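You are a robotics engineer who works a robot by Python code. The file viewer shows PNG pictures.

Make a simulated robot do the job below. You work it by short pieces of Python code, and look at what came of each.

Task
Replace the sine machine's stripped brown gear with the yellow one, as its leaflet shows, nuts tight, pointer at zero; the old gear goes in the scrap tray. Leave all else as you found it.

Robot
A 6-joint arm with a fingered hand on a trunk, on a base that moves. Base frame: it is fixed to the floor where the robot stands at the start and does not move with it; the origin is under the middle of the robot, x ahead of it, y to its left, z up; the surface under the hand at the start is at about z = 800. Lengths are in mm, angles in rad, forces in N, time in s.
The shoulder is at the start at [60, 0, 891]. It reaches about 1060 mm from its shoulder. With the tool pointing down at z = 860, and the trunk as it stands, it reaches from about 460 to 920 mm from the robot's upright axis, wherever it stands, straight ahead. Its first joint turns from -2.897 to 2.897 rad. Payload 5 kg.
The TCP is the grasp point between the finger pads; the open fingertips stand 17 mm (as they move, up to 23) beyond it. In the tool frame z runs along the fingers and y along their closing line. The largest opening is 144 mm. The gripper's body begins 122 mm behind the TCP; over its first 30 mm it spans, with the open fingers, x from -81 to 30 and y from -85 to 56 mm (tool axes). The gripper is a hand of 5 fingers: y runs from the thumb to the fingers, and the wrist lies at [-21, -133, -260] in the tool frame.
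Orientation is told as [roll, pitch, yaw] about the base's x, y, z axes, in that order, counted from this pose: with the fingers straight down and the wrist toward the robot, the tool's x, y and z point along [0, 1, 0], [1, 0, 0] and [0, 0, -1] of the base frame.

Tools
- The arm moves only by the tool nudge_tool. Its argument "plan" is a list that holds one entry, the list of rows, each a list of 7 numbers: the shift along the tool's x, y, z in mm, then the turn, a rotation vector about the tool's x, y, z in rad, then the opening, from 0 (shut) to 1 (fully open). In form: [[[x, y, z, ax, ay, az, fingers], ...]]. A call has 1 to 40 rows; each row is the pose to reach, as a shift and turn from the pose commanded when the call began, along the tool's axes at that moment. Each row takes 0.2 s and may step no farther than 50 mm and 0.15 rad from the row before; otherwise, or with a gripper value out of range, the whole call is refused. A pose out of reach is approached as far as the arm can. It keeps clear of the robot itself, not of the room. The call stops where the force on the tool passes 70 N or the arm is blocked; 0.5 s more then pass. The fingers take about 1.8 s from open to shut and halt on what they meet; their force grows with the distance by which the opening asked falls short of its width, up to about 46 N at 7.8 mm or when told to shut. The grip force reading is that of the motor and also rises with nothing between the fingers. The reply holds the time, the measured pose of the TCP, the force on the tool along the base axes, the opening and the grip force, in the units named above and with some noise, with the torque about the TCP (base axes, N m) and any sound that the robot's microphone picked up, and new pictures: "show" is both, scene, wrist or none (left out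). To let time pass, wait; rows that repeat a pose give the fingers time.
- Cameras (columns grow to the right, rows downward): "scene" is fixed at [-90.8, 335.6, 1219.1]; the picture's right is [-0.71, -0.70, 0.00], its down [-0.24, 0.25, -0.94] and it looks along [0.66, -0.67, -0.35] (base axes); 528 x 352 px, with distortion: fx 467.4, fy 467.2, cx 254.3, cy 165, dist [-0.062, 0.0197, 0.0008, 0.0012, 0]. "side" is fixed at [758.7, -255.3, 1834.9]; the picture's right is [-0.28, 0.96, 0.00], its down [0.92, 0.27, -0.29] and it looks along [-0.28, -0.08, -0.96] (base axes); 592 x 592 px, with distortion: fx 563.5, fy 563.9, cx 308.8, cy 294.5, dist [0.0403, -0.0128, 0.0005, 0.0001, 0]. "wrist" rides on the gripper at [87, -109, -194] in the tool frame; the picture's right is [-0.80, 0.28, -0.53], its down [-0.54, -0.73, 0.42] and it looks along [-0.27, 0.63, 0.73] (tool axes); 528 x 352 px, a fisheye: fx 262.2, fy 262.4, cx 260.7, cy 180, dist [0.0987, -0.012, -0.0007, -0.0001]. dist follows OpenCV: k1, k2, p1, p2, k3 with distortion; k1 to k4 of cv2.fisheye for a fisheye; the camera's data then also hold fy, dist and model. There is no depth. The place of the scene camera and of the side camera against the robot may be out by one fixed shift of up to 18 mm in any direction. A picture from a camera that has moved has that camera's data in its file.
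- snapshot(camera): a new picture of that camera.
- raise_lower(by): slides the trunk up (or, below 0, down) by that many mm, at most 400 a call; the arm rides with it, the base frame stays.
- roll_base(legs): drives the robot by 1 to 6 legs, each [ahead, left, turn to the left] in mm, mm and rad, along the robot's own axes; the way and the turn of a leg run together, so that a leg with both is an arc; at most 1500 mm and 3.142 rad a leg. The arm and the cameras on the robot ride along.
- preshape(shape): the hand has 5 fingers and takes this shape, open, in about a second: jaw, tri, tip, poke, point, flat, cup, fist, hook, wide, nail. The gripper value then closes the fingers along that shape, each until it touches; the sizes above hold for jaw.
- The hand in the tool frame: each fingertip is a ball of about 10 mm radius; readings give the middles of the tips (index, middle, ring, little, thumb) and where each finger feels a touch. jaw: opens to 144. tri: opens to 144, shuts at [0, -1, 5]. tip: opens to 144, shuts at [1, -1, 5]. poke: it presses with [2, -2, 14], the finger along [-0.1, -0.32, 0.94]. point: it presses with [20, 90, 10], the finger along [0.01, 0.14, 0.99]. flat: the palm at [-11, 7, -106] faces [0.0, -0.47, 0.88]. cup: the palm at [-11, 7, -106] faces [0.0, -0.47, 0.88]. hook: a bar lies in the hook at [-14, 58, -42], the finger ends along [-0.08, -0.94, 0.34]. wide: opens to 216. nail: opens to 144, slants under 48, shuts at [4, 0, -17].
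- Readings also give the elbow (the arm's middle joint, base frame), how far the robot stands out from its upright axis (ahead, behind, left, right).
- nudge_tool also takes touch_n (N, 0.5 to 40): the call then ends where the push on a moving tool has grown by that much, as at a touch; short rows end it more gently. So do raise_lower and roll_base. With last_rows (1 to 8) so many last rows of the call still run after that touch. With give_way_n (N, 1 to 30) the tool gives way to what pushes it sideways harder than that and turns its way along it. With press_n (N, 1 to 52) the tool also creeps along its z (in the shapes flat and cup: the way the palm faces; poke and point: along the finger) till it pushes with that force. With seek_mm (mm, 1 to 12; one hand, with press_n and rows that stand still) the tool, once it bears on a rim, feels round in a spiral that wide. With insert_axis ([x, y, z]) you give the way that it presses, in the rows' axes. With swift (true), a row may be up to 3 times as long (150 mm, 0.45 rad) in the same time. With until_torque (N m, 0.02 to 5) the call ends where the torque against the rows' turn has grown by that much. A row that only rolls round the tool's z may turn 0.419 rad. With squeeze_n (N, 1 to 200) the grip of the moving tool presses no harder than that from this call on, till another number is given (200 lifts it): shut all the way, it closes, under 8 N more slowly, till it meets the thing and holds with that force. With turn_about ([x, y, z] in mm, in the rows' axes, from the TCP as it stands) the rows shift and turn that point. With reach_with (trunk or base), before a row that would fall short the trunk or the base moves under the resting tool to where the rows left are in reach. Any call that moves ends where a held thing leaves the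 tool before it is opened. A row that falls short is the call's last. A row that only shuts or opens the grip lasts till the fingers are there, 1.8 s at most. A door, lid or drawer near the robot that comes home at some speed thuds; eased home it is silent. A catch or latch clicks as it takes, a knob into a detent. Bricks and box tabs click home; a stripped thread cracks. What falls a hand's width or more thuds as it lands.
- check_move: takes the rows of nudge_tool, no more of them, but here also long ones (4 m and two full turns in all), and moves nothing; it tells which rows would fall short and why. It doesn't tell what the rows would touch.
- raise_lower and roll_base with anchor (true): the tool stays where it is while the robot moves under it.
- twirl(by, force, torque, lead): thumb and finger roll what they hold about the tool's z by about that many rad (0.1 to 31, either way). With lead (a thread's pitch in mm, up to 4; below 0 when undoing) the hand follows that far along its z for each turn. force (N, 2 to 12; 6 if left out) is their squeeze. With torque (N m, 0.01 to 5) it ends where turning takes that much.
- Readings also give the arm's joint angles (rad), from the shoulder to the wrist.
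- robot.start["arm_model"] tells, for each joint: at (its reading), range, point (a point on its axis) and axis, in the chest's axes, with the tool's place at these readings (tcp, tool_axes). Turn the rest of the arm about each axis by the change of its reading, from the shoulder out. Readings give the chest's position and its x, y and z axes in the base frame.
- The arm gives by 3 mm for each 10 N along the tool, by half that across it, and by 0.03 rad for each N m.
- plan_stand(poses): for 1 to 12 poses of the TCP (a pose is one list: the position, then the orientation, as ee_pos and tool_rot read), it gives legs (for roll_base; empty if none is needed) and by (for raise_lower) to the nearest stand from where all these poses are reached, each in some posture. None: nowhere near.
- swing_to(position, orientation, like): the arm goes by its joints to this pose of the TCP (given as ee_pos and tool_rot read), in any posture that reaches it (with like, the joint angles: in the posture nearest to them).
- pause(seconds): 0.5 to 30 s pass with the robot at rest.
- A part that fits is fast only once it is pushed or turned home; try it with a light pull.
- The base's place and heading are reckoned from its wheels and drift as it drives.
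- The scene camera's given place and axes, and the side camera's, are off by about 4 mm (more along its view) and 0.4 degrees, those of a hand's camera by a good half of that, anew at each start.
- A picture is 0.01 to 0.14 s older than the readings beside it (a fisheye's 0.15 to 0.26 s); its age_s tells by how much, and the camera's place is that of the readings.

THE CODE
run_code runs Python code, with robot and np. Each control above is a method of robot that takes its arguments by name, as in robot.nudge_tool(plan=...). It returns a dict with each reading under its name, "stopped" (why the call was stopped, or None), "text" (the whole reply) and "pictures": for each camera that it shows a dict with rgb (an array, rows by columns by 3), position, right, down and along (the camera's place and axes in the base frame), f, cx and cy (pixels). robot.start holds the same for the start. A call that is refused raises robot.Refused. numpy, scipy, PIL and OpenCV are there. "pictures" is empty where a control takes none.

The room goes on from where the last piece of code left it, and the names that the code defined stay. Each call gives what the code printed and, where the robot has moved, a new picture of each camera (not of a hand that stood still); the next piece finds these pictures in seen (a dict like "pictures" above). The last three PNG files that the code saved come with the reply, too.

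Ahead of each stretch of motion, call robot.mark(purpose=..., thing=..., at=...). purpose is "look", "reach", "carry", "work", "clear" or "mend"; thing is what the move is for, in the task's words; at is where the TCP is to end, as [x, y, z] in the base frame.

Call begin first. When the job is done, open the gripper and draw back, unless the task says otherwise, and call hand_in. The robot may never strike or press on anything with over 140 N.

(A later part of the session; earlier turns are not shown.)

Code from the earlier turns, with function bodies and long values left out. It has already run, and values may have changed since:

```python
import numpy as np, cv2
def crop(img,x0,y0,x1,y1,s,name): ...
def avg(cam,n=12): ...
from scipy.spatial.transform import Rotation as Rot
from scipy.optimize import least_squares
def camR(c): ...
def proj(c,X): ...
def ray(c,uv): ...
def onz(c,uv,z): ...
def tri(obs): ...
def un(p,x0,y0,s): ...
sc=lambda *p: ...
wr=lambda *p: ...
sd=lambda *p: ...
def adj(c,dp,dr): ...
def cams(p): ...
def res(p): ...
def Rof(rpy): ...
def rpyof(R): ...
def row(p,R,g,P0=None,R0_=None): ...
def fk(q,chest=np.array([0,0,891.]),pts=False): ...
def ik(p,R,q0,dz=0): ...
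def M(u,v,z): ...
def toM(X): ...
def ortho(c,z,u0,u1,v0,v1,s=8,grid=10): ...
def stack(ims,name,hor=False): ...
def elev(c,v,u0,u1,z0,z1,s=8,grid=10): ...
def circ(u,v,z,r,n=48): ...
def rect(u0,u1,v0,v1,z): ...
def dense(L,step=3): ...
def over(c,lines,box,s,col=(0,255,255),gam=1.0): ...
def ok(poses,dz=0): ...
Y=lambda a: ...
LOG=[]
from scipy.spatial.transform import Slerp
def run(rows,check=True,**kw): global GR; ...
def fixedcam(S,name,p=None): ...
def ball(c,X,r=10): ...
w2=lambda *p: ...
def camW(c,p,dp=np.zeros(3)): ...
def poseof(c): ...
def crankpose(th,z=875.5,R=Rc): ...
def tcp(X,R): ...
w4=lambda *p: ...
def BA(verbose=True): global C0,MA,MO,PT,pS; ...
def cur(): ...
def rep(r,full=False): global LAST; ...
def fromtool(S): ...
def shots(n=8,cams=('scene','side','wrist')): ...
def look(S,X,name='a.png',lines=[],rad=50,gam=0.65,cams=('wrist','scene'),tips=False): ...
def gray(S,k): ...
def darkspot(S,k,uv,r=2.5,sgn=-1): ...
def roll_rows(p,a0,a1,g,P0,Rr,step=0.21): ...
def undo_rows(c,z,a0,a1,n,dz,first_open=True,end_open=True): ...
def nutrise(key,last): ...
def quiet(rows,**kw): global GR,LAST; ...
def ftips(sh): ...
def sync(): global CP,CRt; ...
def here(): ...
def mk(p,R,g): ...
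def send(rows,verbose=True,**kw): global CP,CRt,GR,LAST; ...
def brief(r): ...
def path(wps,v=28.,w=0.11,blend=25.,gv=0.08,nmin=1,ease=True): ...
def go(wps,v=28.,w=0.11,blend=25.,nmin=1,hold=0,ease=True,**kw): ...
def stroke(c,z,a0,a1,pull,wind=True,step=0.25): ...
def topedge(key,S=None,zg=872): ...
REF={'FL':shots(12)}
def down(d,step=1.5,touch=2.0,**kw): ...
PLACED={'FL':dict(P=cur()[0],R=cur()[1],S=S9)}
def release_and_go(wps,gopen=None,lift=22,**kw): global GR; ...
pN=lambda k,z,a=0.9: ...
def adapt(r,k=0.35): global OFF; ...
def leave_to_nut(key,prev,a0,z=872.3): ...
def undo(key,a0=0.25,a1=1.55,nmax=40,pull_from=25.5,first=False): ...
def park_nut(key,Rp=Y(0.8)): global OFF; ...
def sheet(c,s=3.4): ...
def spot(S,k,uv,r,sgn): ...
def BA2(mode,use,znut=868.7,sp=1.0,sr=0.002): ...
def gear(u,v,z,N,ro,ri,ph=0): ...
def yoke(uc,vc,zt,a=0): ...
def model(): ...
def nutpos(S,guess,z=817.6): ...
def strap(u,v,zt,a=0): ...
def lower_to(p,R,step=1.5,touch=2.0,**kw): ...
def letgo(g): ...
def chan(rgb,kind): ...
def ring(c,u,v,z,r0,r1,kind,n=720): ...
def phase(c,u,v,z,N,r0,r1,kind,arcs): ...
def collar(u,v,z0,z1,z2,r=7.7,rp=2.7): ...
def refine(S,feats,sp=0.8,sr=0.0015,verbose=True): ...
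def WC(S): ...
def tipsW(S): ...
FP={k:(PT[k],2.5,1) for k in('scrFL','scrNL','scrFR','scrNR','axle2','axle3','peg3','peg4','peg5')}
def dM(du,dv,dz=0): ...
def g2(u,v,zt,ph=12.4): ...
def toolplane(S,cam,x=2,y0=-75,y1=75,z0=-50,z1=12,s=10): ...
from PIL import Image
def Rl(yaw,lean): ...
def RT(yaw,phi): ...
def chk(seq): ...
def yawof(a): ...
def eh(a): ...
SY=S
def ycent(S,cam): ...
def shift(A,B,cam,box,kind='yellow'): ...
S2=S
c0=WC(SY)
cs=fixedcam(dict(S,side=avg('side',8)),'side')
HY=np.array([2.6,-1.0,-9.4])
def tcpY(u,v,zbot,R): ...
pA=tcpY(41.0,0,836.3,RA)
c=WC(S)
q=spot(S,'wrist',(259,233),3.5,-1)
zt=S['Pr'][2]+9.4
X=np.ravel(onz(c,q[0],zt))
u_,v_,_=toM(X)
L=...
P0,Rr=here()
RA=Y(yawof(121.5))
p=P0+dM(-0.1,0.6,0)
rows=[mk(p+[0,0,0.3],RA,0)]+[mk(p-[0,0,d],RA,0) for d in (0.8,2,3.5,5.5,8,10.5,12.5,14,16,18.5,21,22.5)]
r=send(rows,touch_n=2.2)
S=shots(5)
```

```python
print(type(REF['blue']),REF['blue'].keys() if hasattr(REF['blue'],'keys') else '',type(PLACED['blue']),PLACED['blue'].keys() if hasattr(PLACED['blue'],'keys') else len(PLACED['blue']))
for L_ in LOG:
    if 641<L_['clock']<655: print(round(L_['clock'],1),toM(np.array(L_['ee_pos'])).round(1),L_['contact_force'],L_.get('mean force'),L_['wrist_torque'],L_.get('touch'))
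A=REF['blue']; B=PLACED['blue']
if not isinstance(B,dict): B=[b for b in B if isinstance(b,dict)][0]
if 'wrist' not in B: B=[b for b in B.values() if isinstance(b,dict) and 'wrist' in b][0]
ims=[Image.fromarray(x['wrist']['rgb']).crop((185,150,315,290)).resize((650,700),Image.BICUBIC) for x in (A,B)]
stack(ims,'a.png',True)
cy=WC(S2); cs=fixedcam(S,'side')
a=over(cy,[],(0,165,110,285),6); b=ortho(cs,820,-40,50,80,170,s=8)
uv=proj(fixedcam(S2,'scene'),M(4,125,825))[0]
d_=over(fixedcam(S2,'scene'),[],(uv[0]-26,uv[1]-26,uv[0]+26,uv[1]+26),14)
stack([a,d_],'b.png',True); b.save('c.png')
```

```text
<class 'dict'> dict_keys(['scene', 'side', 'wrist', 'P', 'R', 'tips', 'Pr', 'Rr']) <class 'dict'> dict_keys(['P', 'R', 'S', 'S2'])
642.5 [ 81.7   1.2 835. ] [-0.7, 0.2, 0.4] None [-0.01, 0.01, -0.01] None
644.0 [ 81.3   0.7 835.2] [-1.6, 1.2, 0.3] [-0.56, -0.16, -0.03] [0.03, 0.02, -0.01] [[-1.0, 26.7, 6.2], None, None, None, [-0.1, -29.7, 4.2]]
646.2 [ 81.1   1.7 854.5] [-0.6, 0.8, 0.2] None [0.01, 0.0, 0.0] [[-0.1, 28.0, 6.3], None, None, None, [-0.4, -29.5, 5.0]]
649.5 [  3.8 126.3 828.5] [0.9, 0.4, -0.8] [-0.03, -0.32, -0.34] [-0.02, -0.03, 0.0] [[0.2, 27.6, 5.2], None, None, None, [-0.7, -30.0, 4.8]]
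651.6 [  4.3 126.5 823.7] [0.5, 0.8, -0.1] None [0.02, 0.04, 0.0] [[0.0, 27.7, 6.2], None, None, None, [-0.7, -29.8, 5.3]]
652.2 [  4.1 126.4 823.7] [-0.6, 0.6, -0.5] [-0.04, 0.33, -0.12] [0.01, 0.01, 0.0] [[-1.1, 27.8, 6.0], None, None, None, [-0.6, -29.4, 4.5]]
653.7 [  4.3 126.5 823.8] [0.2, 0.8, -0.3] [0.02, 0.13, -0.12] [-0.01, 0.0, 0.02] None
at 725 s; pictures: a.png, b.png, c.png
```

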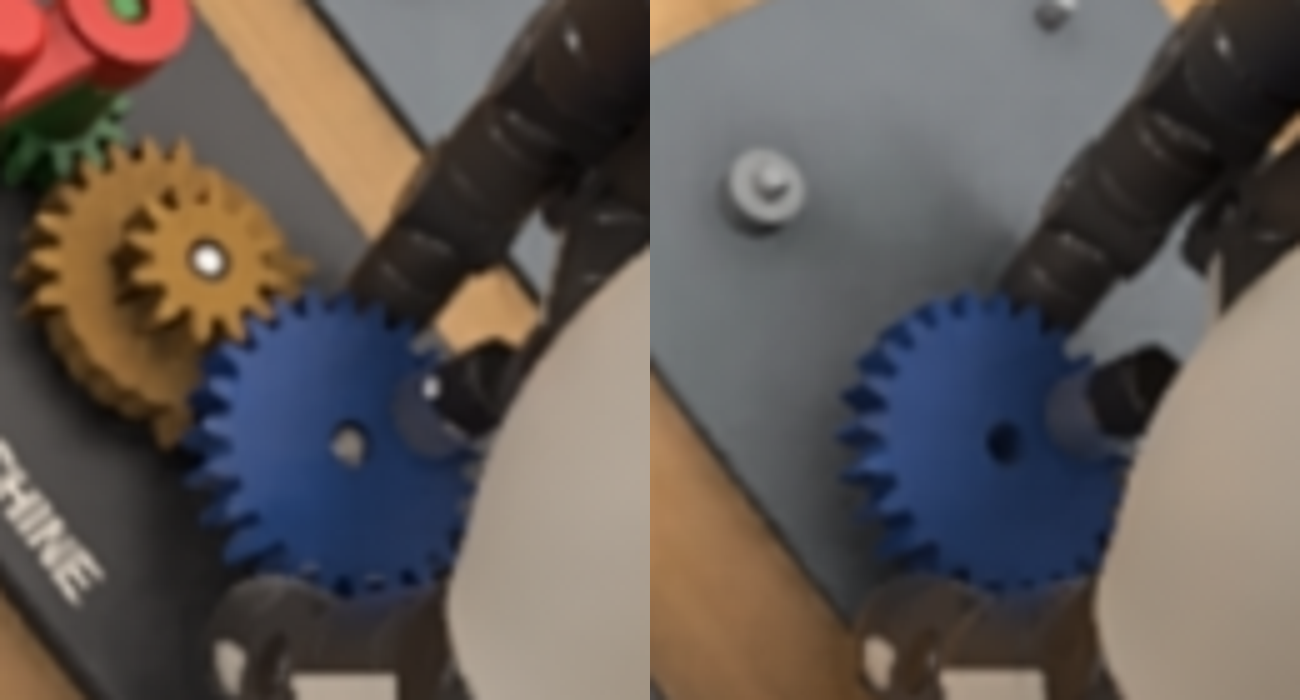

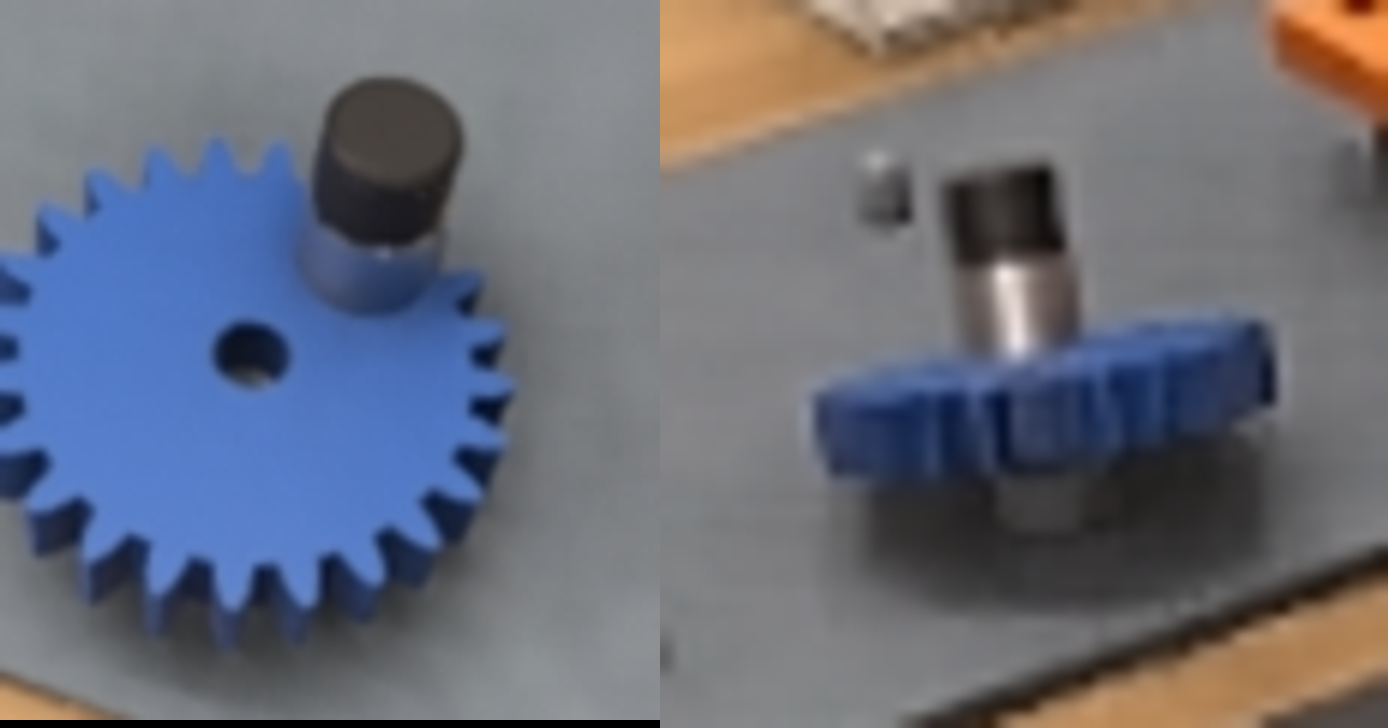

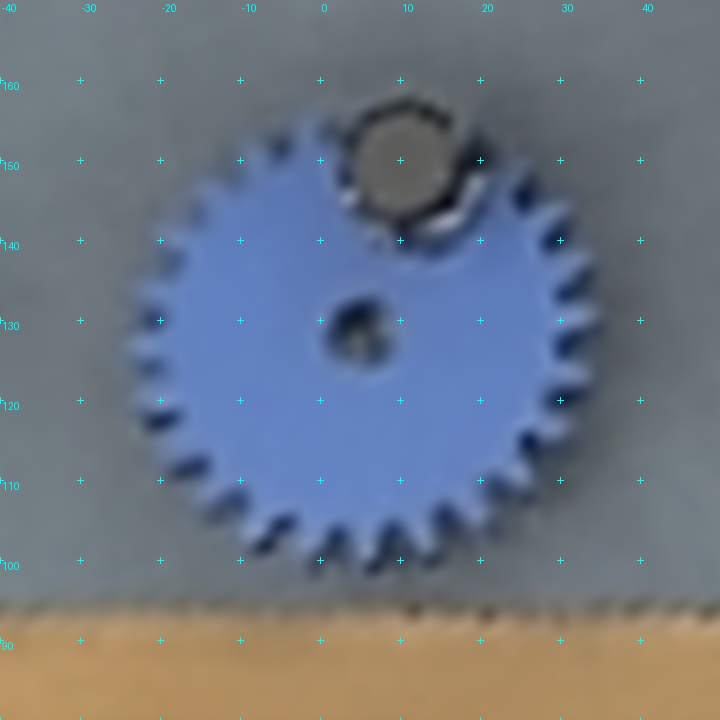

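```python
EU,EV,EZ=dM(1,0,0),dM(0,1,0),np.array([0,0,1.]); RM=np.c_[EU,EV,EZ]
def bframe(x):   # x: u,v,z of top centre, tilt rotvec (u,v), pin angle (deg)
    return M(x[0],x[1],x[2]),RM@Rot.from_rotvec([x[3],x[4],0]).as_matrix()@Rot.from_euler('z',np.radians(x[5])).as_matrix()
def bpts(x,loc): C,R=bframe(x); return C+np.atleast_2d(loc)@R.T
def lcirc(cx,r,z): t=np.linspace(0,2*np.pi,41); return np.c_[cx+r*np.cos(t),r*np.sin(t),np.full(41,z)]
def lgear(z,ph,N=24,ro=28.5,ri=24):
    t=[];r=[]
    for i in range(N+1):
        a=np.radians(ph)+2*np.pi*i/N; p=2*np.pi/N; t+=[a-0.3*p,a-0.11*p,a+0.11*p,a+0.3*p]; r+=[ri,ro,ro,ri]
    t=np.array(t);r=np.array(r); return np.c_[r*np.cos(t),r*np.sin(t),np.full(len(t),z)]
def bmodel(x,ph=0): return [bpts(x,l) for l in (lgear(0,ph),lcirc(0,28.5,-9.3),lcirc(0,3.5,0),lcirc(17.6,7.3,24.2),lcirc(17.6,8,0))]
z6=lambda p:np.array([(p[0]+.5)/6-.5,(p[1]+.5)/6-.5+165])
seq1=[(282,143),(218,140),(155,148),(95,170),(45,205)]; seq2=[(480,272),(503,325),(515,385),(508,440),(483,495),(440,547),(380,585),(310,607),(235,610),(157,597),(85,563),(27,515)]
cc=fixedcam(S2,'scene'); uv=proj(cc,M(4,125,825))[0]; x0,y0=int(uv[0]-26),int(uv[1]-26)
capS=np.array([(997-660+.5)/14-.5+x0,(175+.5)/14-.5+y0])
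capD=proj(cs,M(10.5,150.2,820))[0]; borD=proj(cs,M(4.9,128.6,820))[0]
best=None
for gap in (3,4,5):
    def res(y):
        x=y[:6]; ph=y[6]; ro=y[7]
        ang=[ph+15*(2+i) for i in range(5)]+[ph+15*(2-gap-i) for i in range(12)]
        loc=np.array([[ro*np.cos(np.radians(a)),ro*np.sin(np.radians(a)),0] for a in ang]+[[0,0,0],[17.6,0,24.2]])
        e=(proj(cy,bpts(x,loc))-np.array([z6(p) for p in seq1+seq2+[(251,355),(393,131)]])).ravel()
        return np.r_[e,proj(cc,bpts(x,[17.6,0,24.2]))[0]-capS,0.7*(proj(cs,bpts(x,[[17.6,0,24.2],[0,0,0]]))-[capD,borD]).ravel(),(ro-28.4)*3]
    s=least_squares(res,[5,128,824,-0.34,0.12,70,0,28.4])
    print(gap,s.x.round(2),round(s.cost,1))
    if best is None or s.cost<best.cost: best=s
xb=best.x[:6]; phb=best.x[6]; print(best.fun.round(1)[-11:])
C,Rb=bframe(xb); n=RM.T@Rb[:,2]; print('tilt',np.degrees(np.arccos(n[2])),'dir',np.degrees(np.arctan2(n[1],n[0])),'lowest',bmodel(xb)[1][:,2].min())
a=over(cy,bmodel(xb,phb),(0,165,110,285),6); d_=over(cc,bmodel(xb,phb),(x0,y0,x0+52,y0+52),14); stack([a,d_],'b.png',True)
```

```text
3 [  5.87 126.9  829.27  -0.45   0.12  67.85   1.31  29.28] 67.9
4 [  6.37 129.2  824.09  -0.31   0.11  70.62   7.92  28.75] 3.8
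5 [  7.01 131.52 820.18  -0.17   0.12  74.66  13.2   28.39] 108.2
[ 0.4  0.2 -0.1 -0.1  0.3 -0.7  0.3 -0.4 -0.2 -0.1  1.1]
tilt 18.98454360305618 dir 70.97889363652553 lowest 806.0204860523152
at 725 s; pictures: b.png
```

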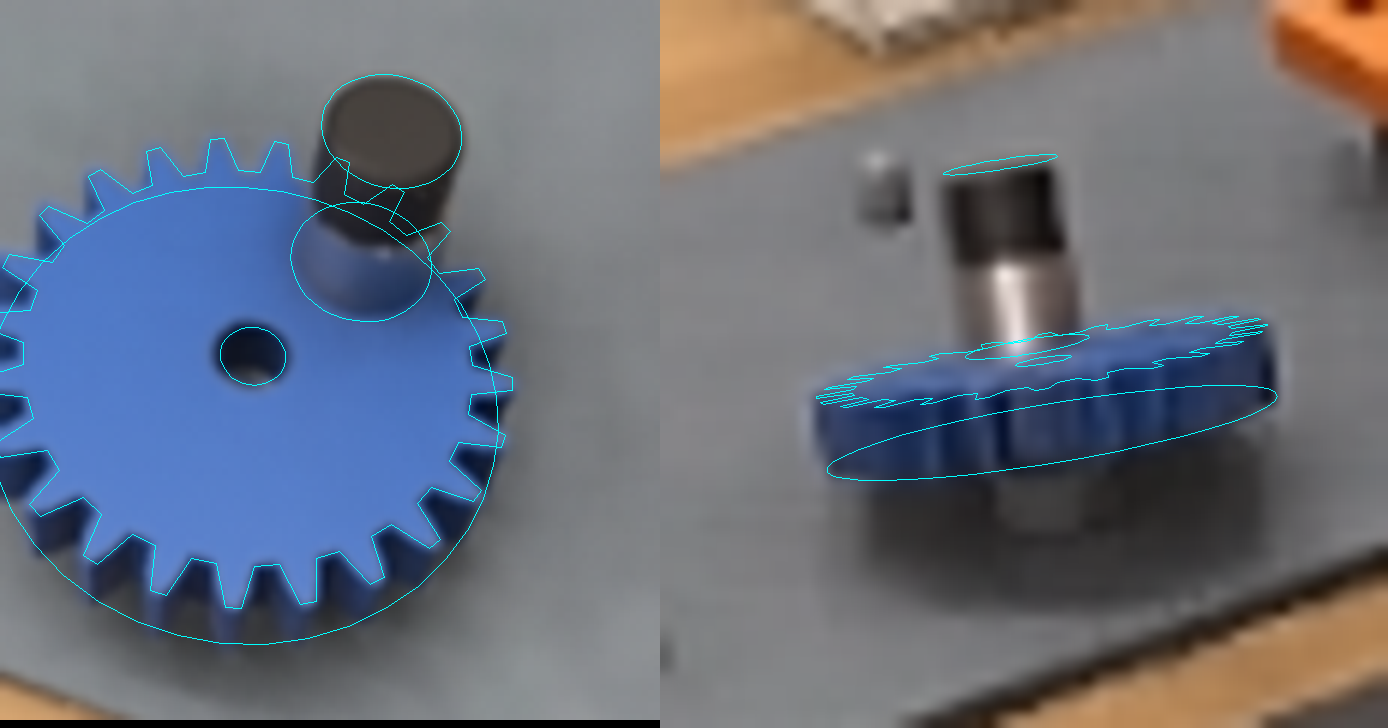

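```python
RB=np.c_[-Rb[:,0],Rb[:,1],-Rb[:,2]]
pB=C+1.2*Rb[:,2]-0.2*RB[:,0]+1.1*RB[:,1]; print(toM(pB))
nB=Rb[:,2]
print(chk([(M(42,3,880),RA),(pB+55*nB,RB),(pB,RB)]))
print(chk([(M(42,3,880),RA),(pB+55*nB,RB),(pB,RB),(pB+20*nB,RB),(M(60,70,865),Y(0.7)),(M(81.7,1,850),Y(yawof(114))),(M(81.7,1,835),Y(yawof(114)))]))
robot.mark(purpose='clear',thing='yellow gear',at=M(42,10,870).round(1).tolist())
P0,Rr=here()
r=send([mk(P0,Rr,0.22),mk(P0+[0,0,3],Rr,0.28),mk(P0+[0,0,12],Rr,0.3),mk(P0+[0,0,28],Rr,0.3)])
robot.mark(purpose='reach',thing='blue wheel',at=pB.round(1).tolist())
r=go([(M(42,25,885),Y(0.62),0.3),(pB+55*nB,RB,0.3)],v=28,w=0.11)
r=robot.preshape(shape='tip'); LAST=r; GR=1.0; print(brief(r))
S=shots(6); refine(S,['scrFL','col1','pegA','pegB','axle2','axle3'])
look(S,M(6,129,828),'a.png',bmodel(xb,7.6),rad=50)
look(S,M(35,0,825),'b.png',[],rad=50,cams=('scene','side'))
```

```text
[  5.52 130.11 825.15]
ok
ok
t726.6 M[42.4, 2.5, 854.9] rpy[-0.002, -0.003, 0.503] off[-0.5, 0.7, 1.9] F[0.4, -0.2, 0.4] T[0.0, -0.02, -0.02] w40.1 g0.2   
t729.1 M[11.4, 147.7, 876.4] rpy[0.334, 0.003, 1.189] off[0.6, 0.5, -0.7] F[0.5, 0.2, -0.5] T[-0.05, 0.02, 0.01] w40.2 g0.0   
t730.0 M[11.4, 147.5, 876.5] rpy[0.334, 0.003, 1.188] off[0.4, 0.5, -0.6] F[0.4, -0.1, 0.0] T[-0.01, -0.02, 0.01] w131.5 g0.1   
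refined [ 11.43 147.26 876.78] vs ee [ 0.06 -0.26  0.28] {'scrFL': [0.1, 0.2], 'axle2': [0.4, -0.2], 'axle3': [-0.8, 0.0]}
at 733 s; pictures: scene, wrist, side, a.png, b.png
```

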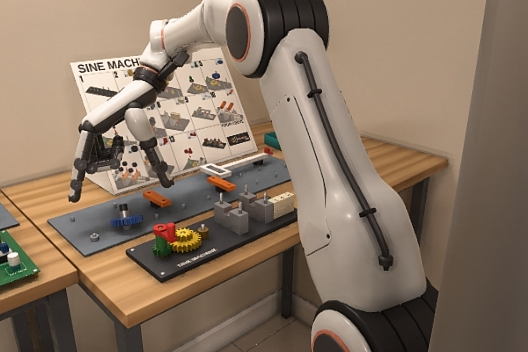

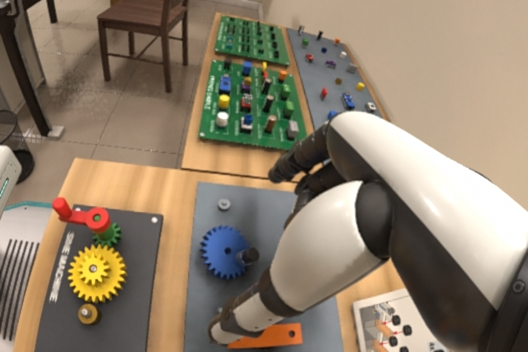

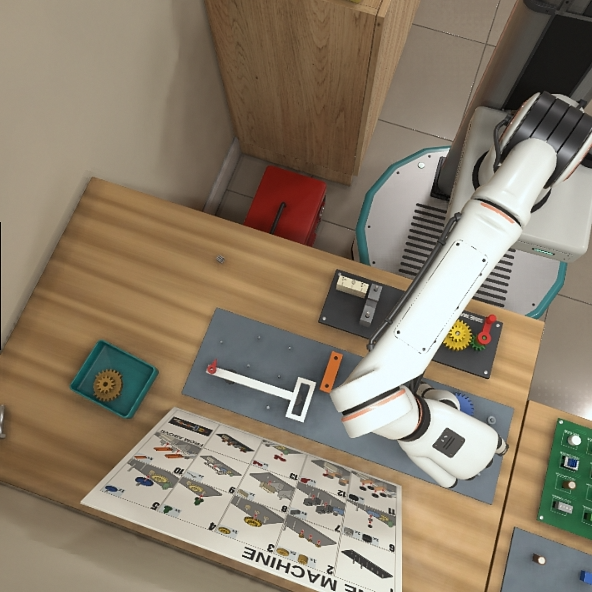

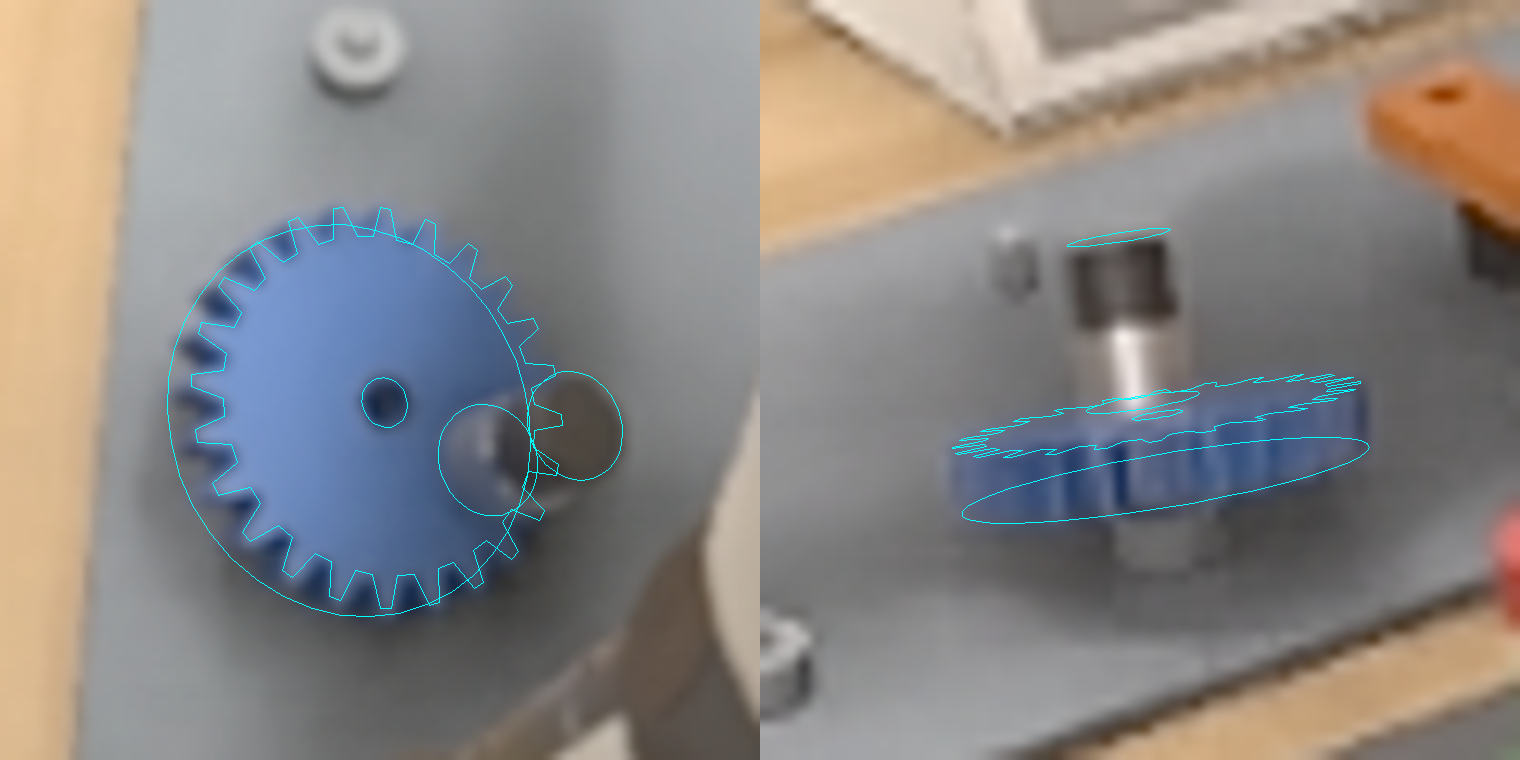

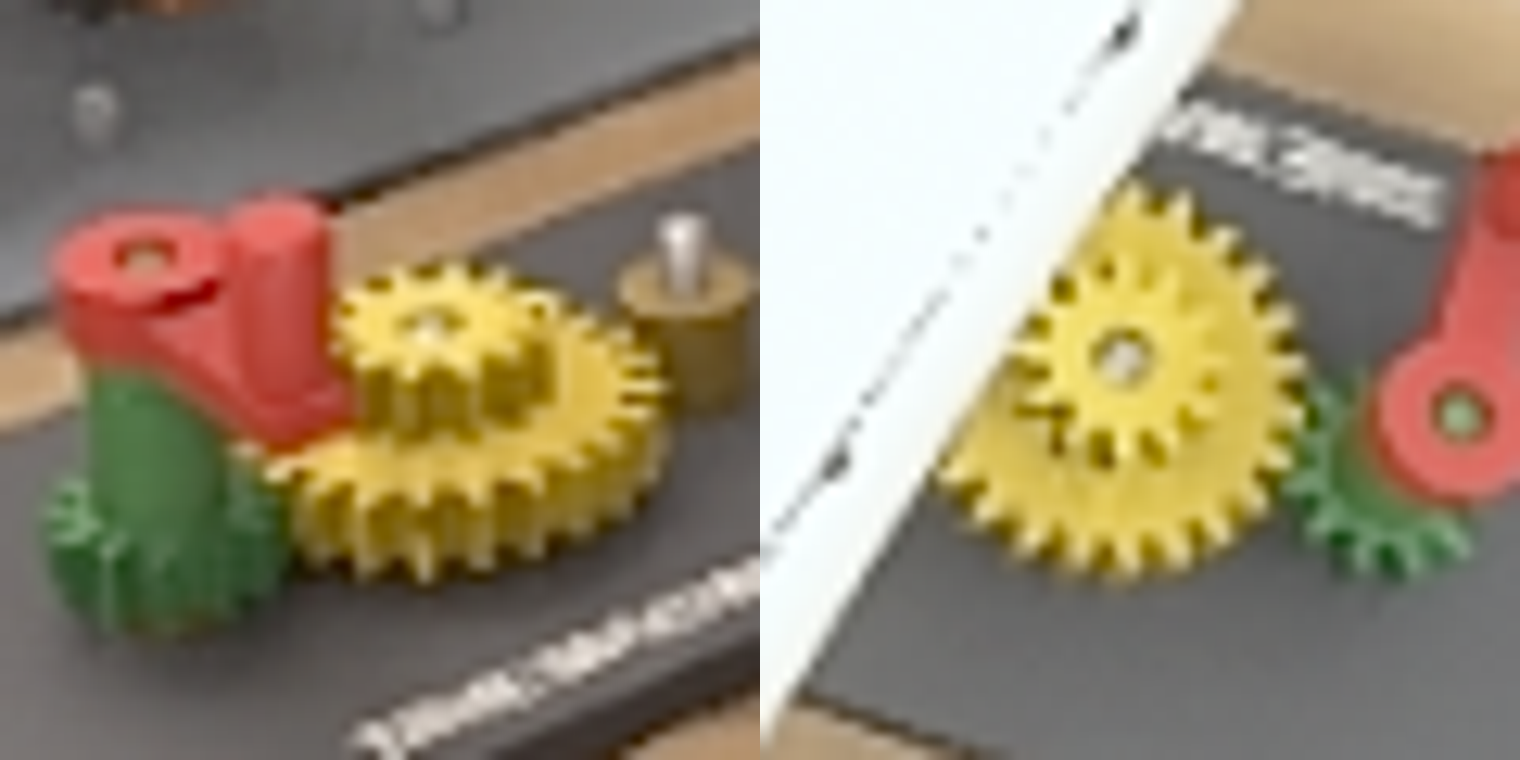

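```python
c=WC(S); SM=S
print('small',phase(c,40.6,0,834.3,12,12,15,'R',[(-90,90),(90,270),(0,359)]),'large',phase(c,40.6,0,823.6,24,25,28,'R',[(-90,90),(20,160),(200,340)]),'green',phase(c,0,0,823,12,12,15,'G',[(20,170)]))
a=ortho(c,834.3,15,100,-42,42,s=9); b=ortho(c,823.5,-20,65,-42,42,s=9); stack([a,b],'b.png',True)
r=go([(pB+25*nB,RB,0.55),(pB+6*nB,RB,0.47,10)],v=15,verbose=False)
P0,Rr=here(); r=send([mk(pB+d*nB,RB,0.47) for d in (4,2,0.7,0,0)],touch_n=2.0); print(r['fingertips'][0],r['fingertips'][4])
S=shots(6); refine(S,['scrFL','col1','axle2','axle3'])
look(S,M(6,129,828),'a.png',bmodel(xb,7.6),rad=55,tips=True)
```

```text
small [(11.4, 33.2), (18.2, 9.4), (15.1, 12.9)] large [(4.9, 36.0), (5.2, 35.6), (7.3, 33.2)] green [(0.6, 18.7)]
t739.1 M[5.5, 129.6, 824.1] rpy[0.334, 0.003, 1.188] off[-0.6, 0.6, -1.0] F[-0.3, -0.4, 0.6] T[-0.01, 0.01, 0.01] w65.8 g0.0   
[-0.3, 43.1, 5.8] [-1.3, -45.6, 4.0]
refined [  6.09 129.24 824.37] vs ee [ 0.62 -0.4   0.27] {'scrFL': [0.3, 0.6], 'axle2': [0.2, -0.1], 'axle3': [-1.2, -0.1]}
at 739 s; pictures: scene, wrist, side, b.png, a.png
```

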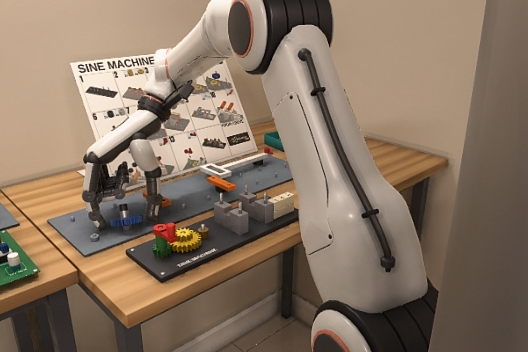

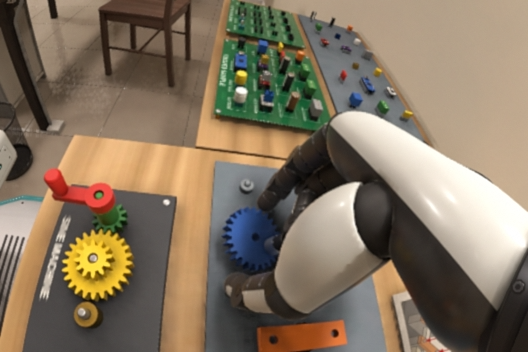

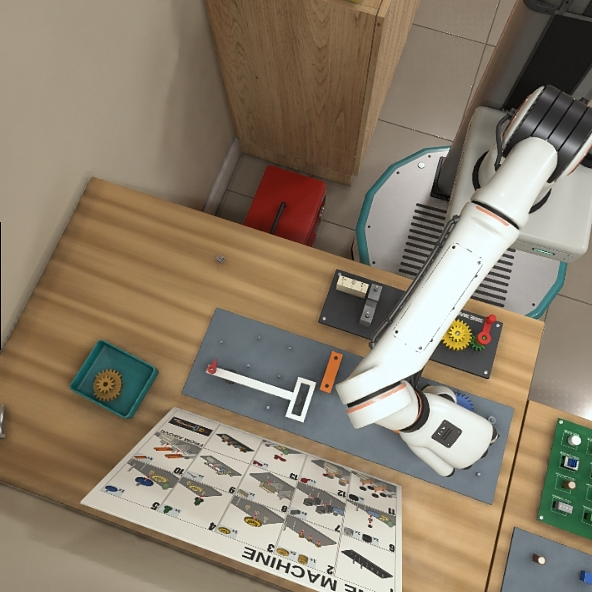

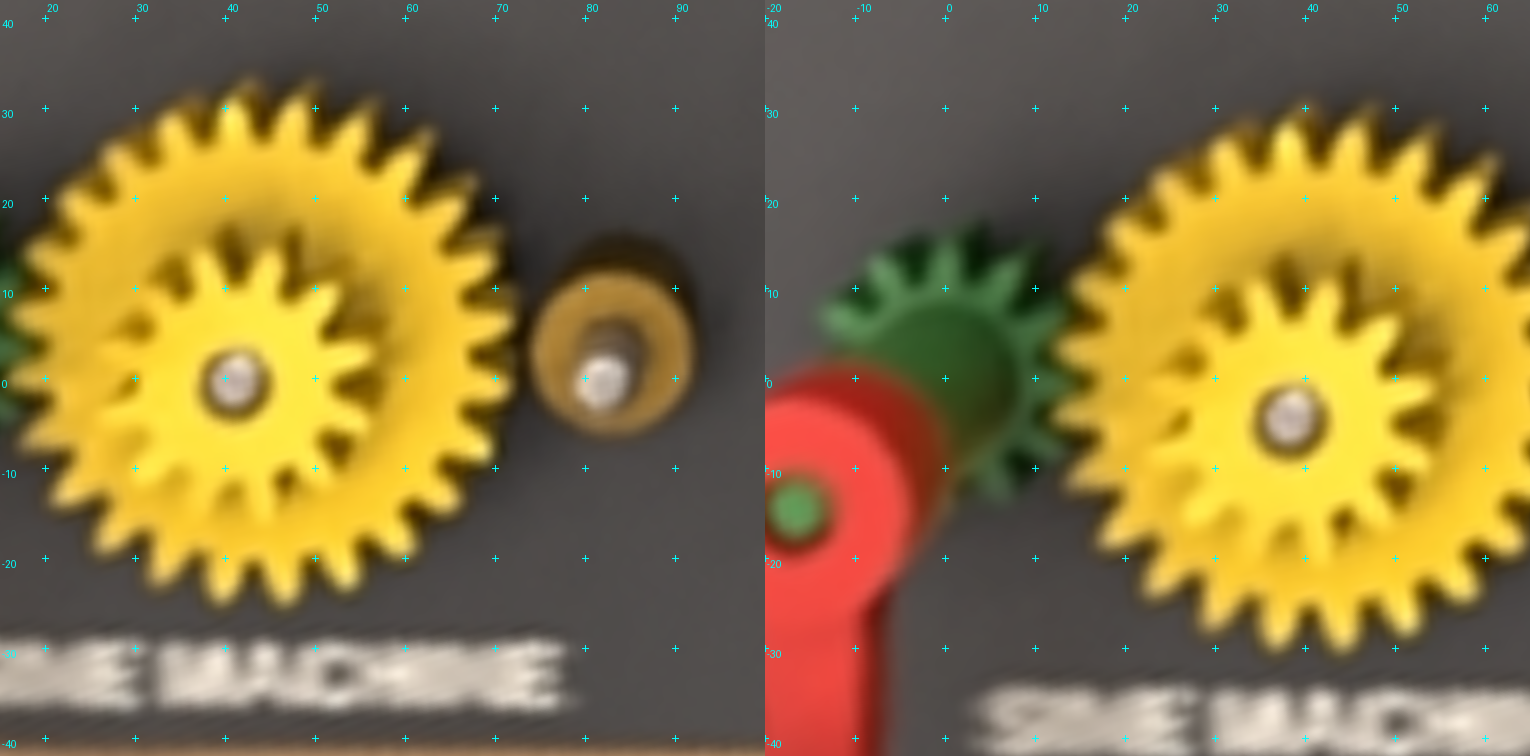

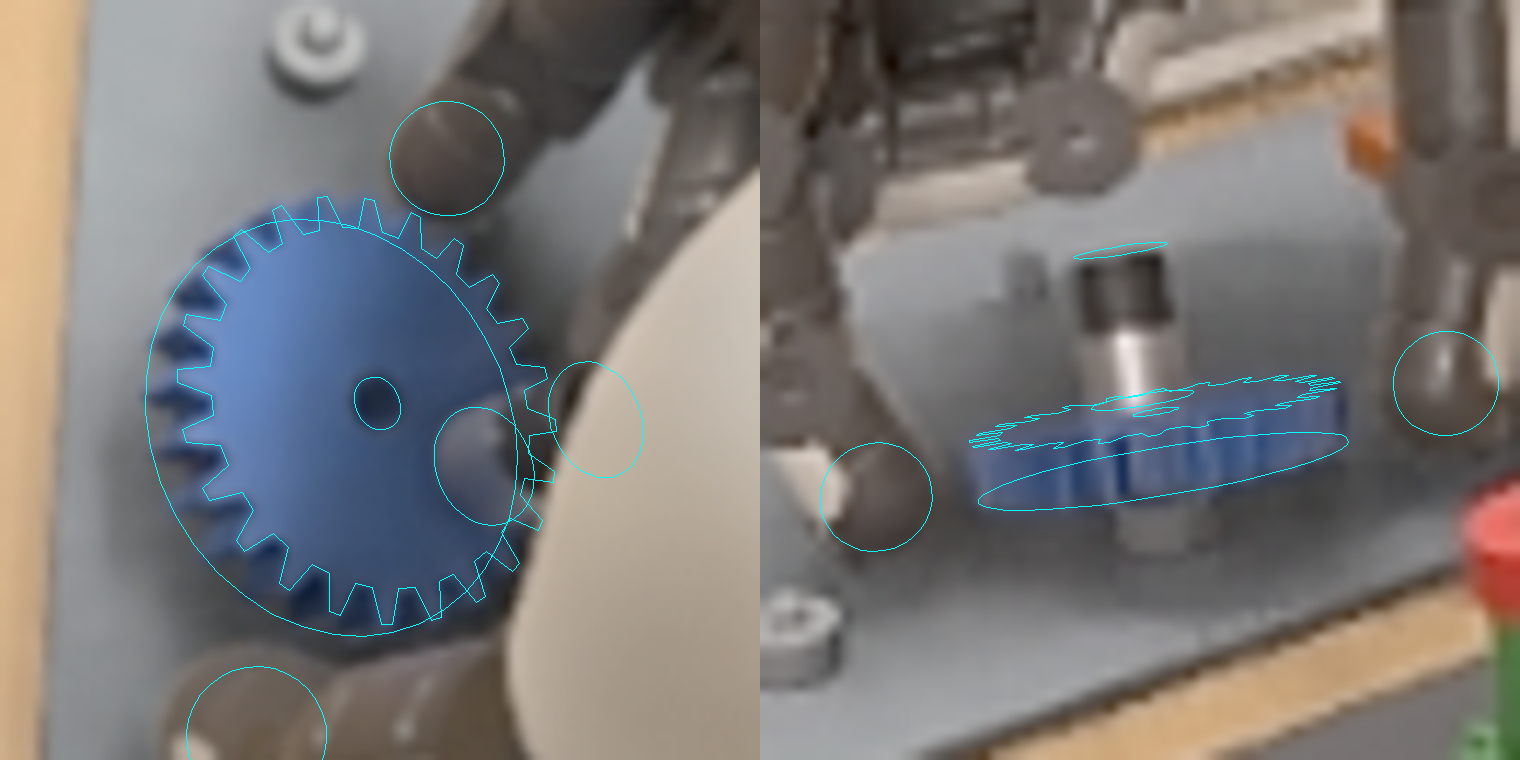

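```python
P0,Rr=here()
r=send([mk(P0,Rr,0),mk(P0,Rr,0)],squeeze_n=11); print(r['fingertips'][0],r['fingertips'][4])
SB1=shots(4); refine(SB1,['scrFL','col1','axle2','axle3'])
look(SB1,M(6,129,828),'a.png',bmodel(xb,7.6),rad=55,tips=True)
ok=r.get('touch') and r['touch'][0] and r['touch'][4] and 48<r['width']<54
print(ok)
```

```text
t740.8 M[5.5, 129.6, 824.4] rpy[0.334, 0.003, 1.188] off[-0.6, 0.6, -0.7] F[0.5, -0.1, 0.3] T[0.0, 0.02, 0.0] w51.6 g11.1 [[-0.3, 28.6, 5.5], [0.2, -27.8, 3.7]] {'mean force': [-0.15, 0.12, 0.17]} 
[0.2, 36.2, 6.2] [0.1, -35.3, 3.6]
refined [  6.35 129.73 824.24] vs ee [ 0.88  0.09 -0.16] {'scrFL': [0.1, 0.2], 'axle2': [0.5, 0.2], 'axle3': [-1.7, -0.2]}
True
at 741 s; pictures: scene, wrist, side, a.png
```

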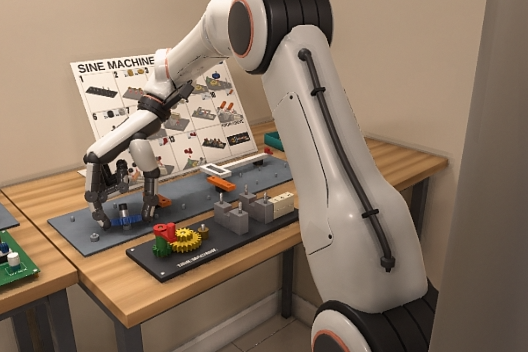

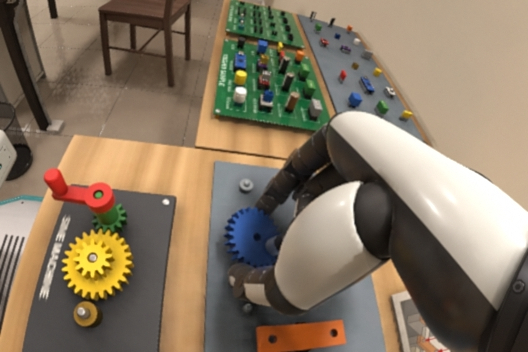

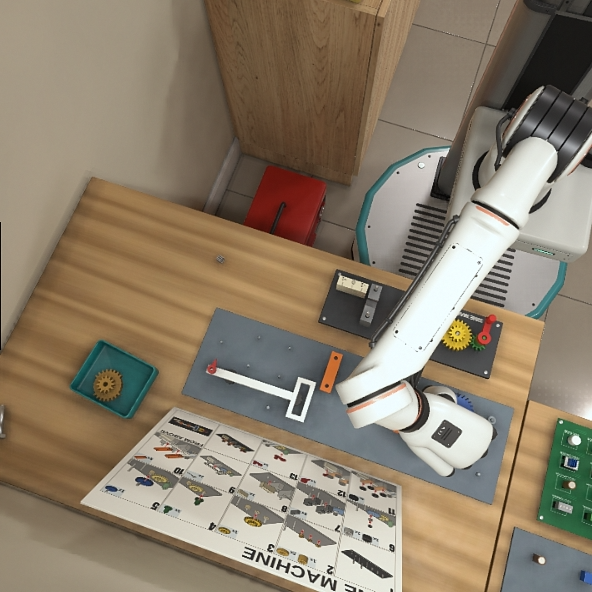

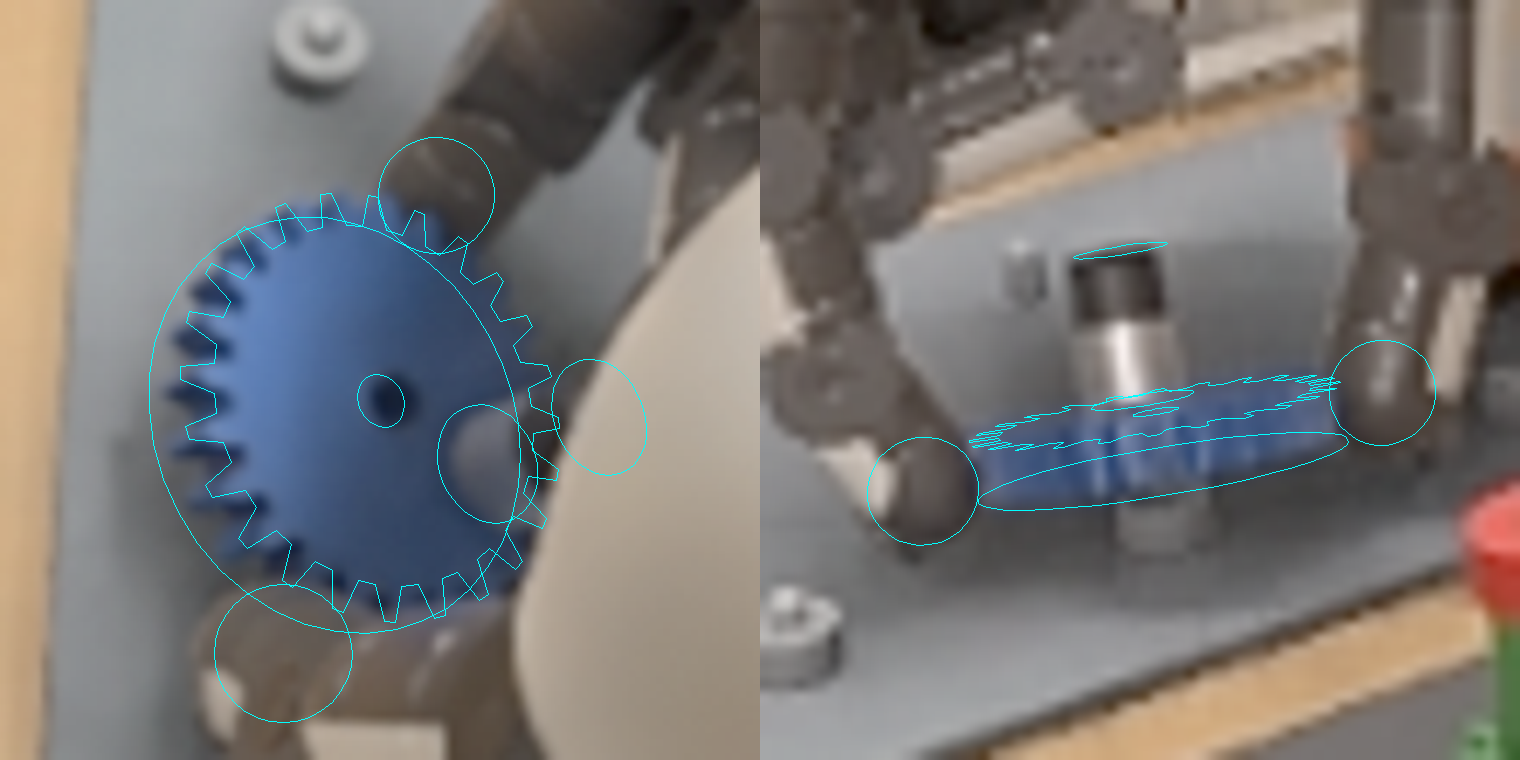

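```python
P0,Rr=here()
RC=Y(yawof(114.3)); pC=M(81.7,0.0,849.0)
robot.mark(purpose='carry',thing='blue wheel',at=M(81.7,0,835).round(1).tolist())
r=go([(P0+6*nB*0.5+[0,0,4],Rr,0,4),(M(10,126,848),Slerp([0,1],Rot.from_matrix([Rr,Y(1.1)]))(0.7).as_matrix(),0,12),(M(55,65,862),Y(0.7),0,22),(pC+[0,0,12],RC,0,20),(pC,RC,0,8)],v=22,hold=2,blend=14)
print(r['fingertips'][0],r['fingertips'][4])
S=shots(6); refine(S,['scrFL','scrNL','axle2'])
xh=np.r_[toM(S['Pr']+[0,0,-0.3]),0,0,24.3]
look(S,M(75,0,845),'a.png',bmodel(xh,7.6)+[circ(81.7,0,834,3),circ(81.7,0,825,9)],rad=55)
```

```text
t744.4 M[81.1, -0.1, 849.3] rpy[0.003, 0.004, 0.384] off[-0.2, 1.1, 0.4] F[0.5, -0.5, -0.5] T[-0.03, 0.02, -0.03] w50.1 g11.5 [[-0.1, 29.3, 6.2], [0.2, -27.1, 3.9]] {'mean force': [0.29, -0.4, -0.84]} 
[0.2, 36.2, 6.2] [0.1, -35.3, 3.6]
refined [ 81.71  -0.13 849.21] vs ee [ 0.57 -0.03 -0.09] {'scrFL': [0.6, 0.3], 'scrNL': [-0.1, -0.1], 'axle2': [-0.2, -0.1]}
at 744 s; pictures: scene, wrist, side, a.png
```

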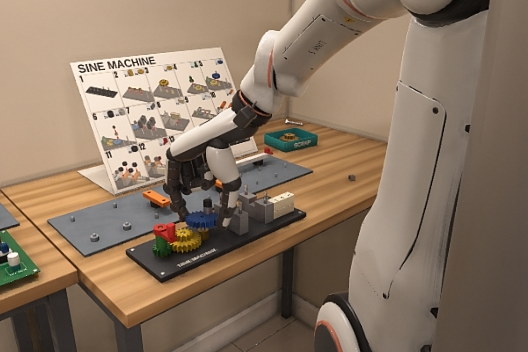

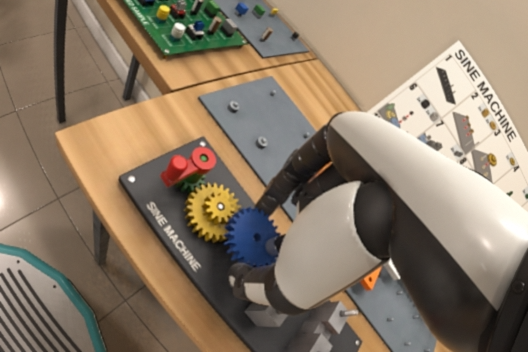

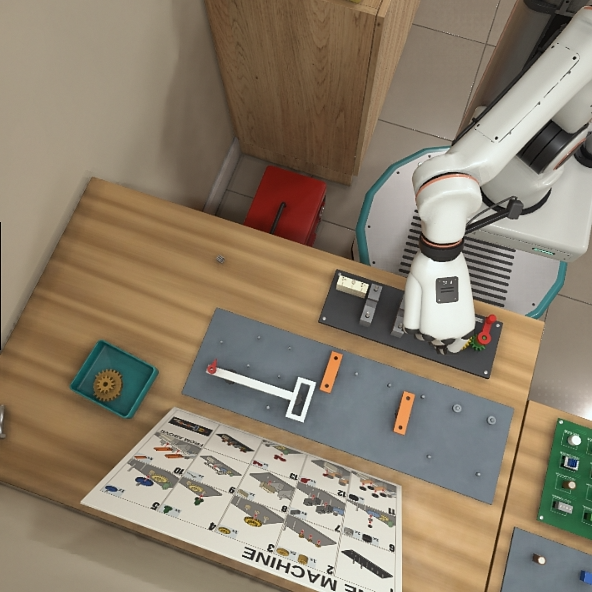

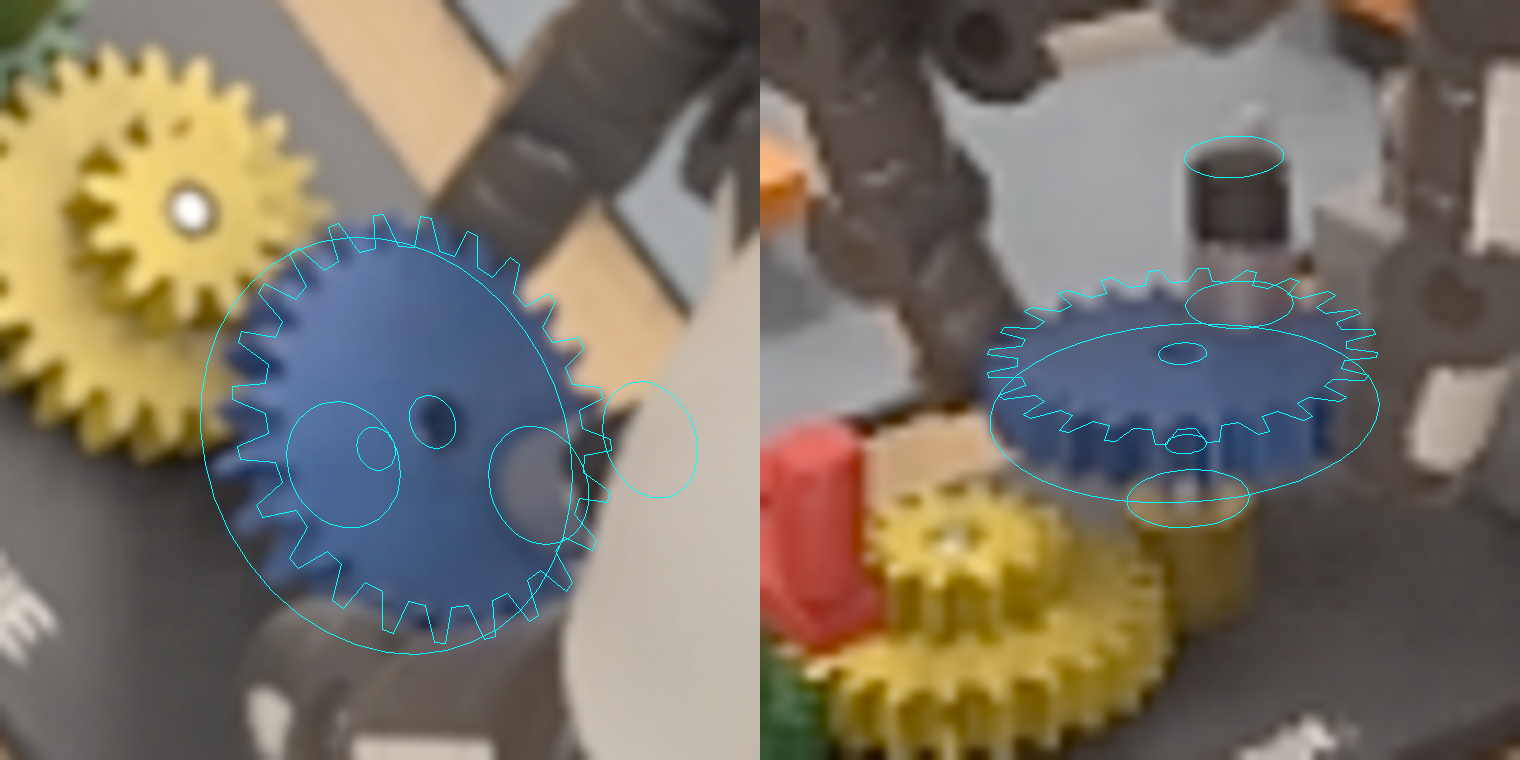

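```python
from scipy.spatial import ConvexHull
from scipy.ndimage import gaussian_filter
def rast(c,polys,box,ss=6):
    x0,y0,x1,y1=box; im=np.zeros(((y1-y0)*ss,(x1-x0)*ss),np.uint8)
    for p in polys:
        q=((p-[x0,y0]+.5)*ss-.5); cv2.fillPoly(im,[np.round(q*16).astype(np.int32)],255,cv2.LINE_AA,4)
    return cv2.resize(im.astype(np.float32)/255,(x1-x0,y1-y0),interpolation=cv2.INTER_AREA)
def hull(p): return p[ConvexHull(p).vertices]
def bsil(c,x,box,ph=7.6):
    T=proj(c,bpts(x,lgear(0,ph,ro=28.6))); B=proj(c,bpts(x,lgear(-9.5,ph,ro=28.6)))
    s=rast(c,[T,B]+[np.array([T[i],T[i+1],B[i+1],B[i]]) for i in range(len(T)-1)],box)
    pin=rast(c,[hull(proj(c,bpts(x,np.r_[lcirc(17.6,8,0),lcirc(17.6,8,12)]))),hull(proj(c,bpts(x,np.r_[lcirc(17.6,7.2,12),lcirc(17.6,7.2,23.7)])))],box)
    return s,pin
def blueness(c,box):
    f=c['rgb'][box[1]:box[3],box[0]:box[2]].astype(np.float32); return (f[...,2]-np.maximum(f[...,0],f[...,1]*0.9))/(f[...,2]+f[...,0]+10)
def bfit(S,x0,show='a.png'):
    cw=WC(S); cc=fixedcam(S,'scene'); out=[]
    data=[]
    for c_,h in ((cw,40),(cc,24)):
        uv=proj(c_,bframe(x0)[0])[0].astype(int); box=(uv[0]-h,uv[1]-h,uv[0]+h,uv[1]+h); b=blueness(c_,box); data.append((c_,box,b))
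    ims=[Image.fromarray((np.clip(b*2.2+0.15,0,1)*255).astype(np.uint8)).resize((760,760),Image.BICUBIC) for _,_,b in data]
    stack([i.convert('RGB') for i in ims],show,True); return data
data=bfit(S,xh)
cw=WC(S); uv=proj(cw,bframe(xh)[0])[0].astype(int); print(uv)
im=over(cw,[],(uv[0]-38,uv[1]-38,uv[0]+38,uv[1]+38),12,gam=0.5); im.save('b.png')
```

```text
[255 236]
at 744 s; pictures: a.png, b.png
```

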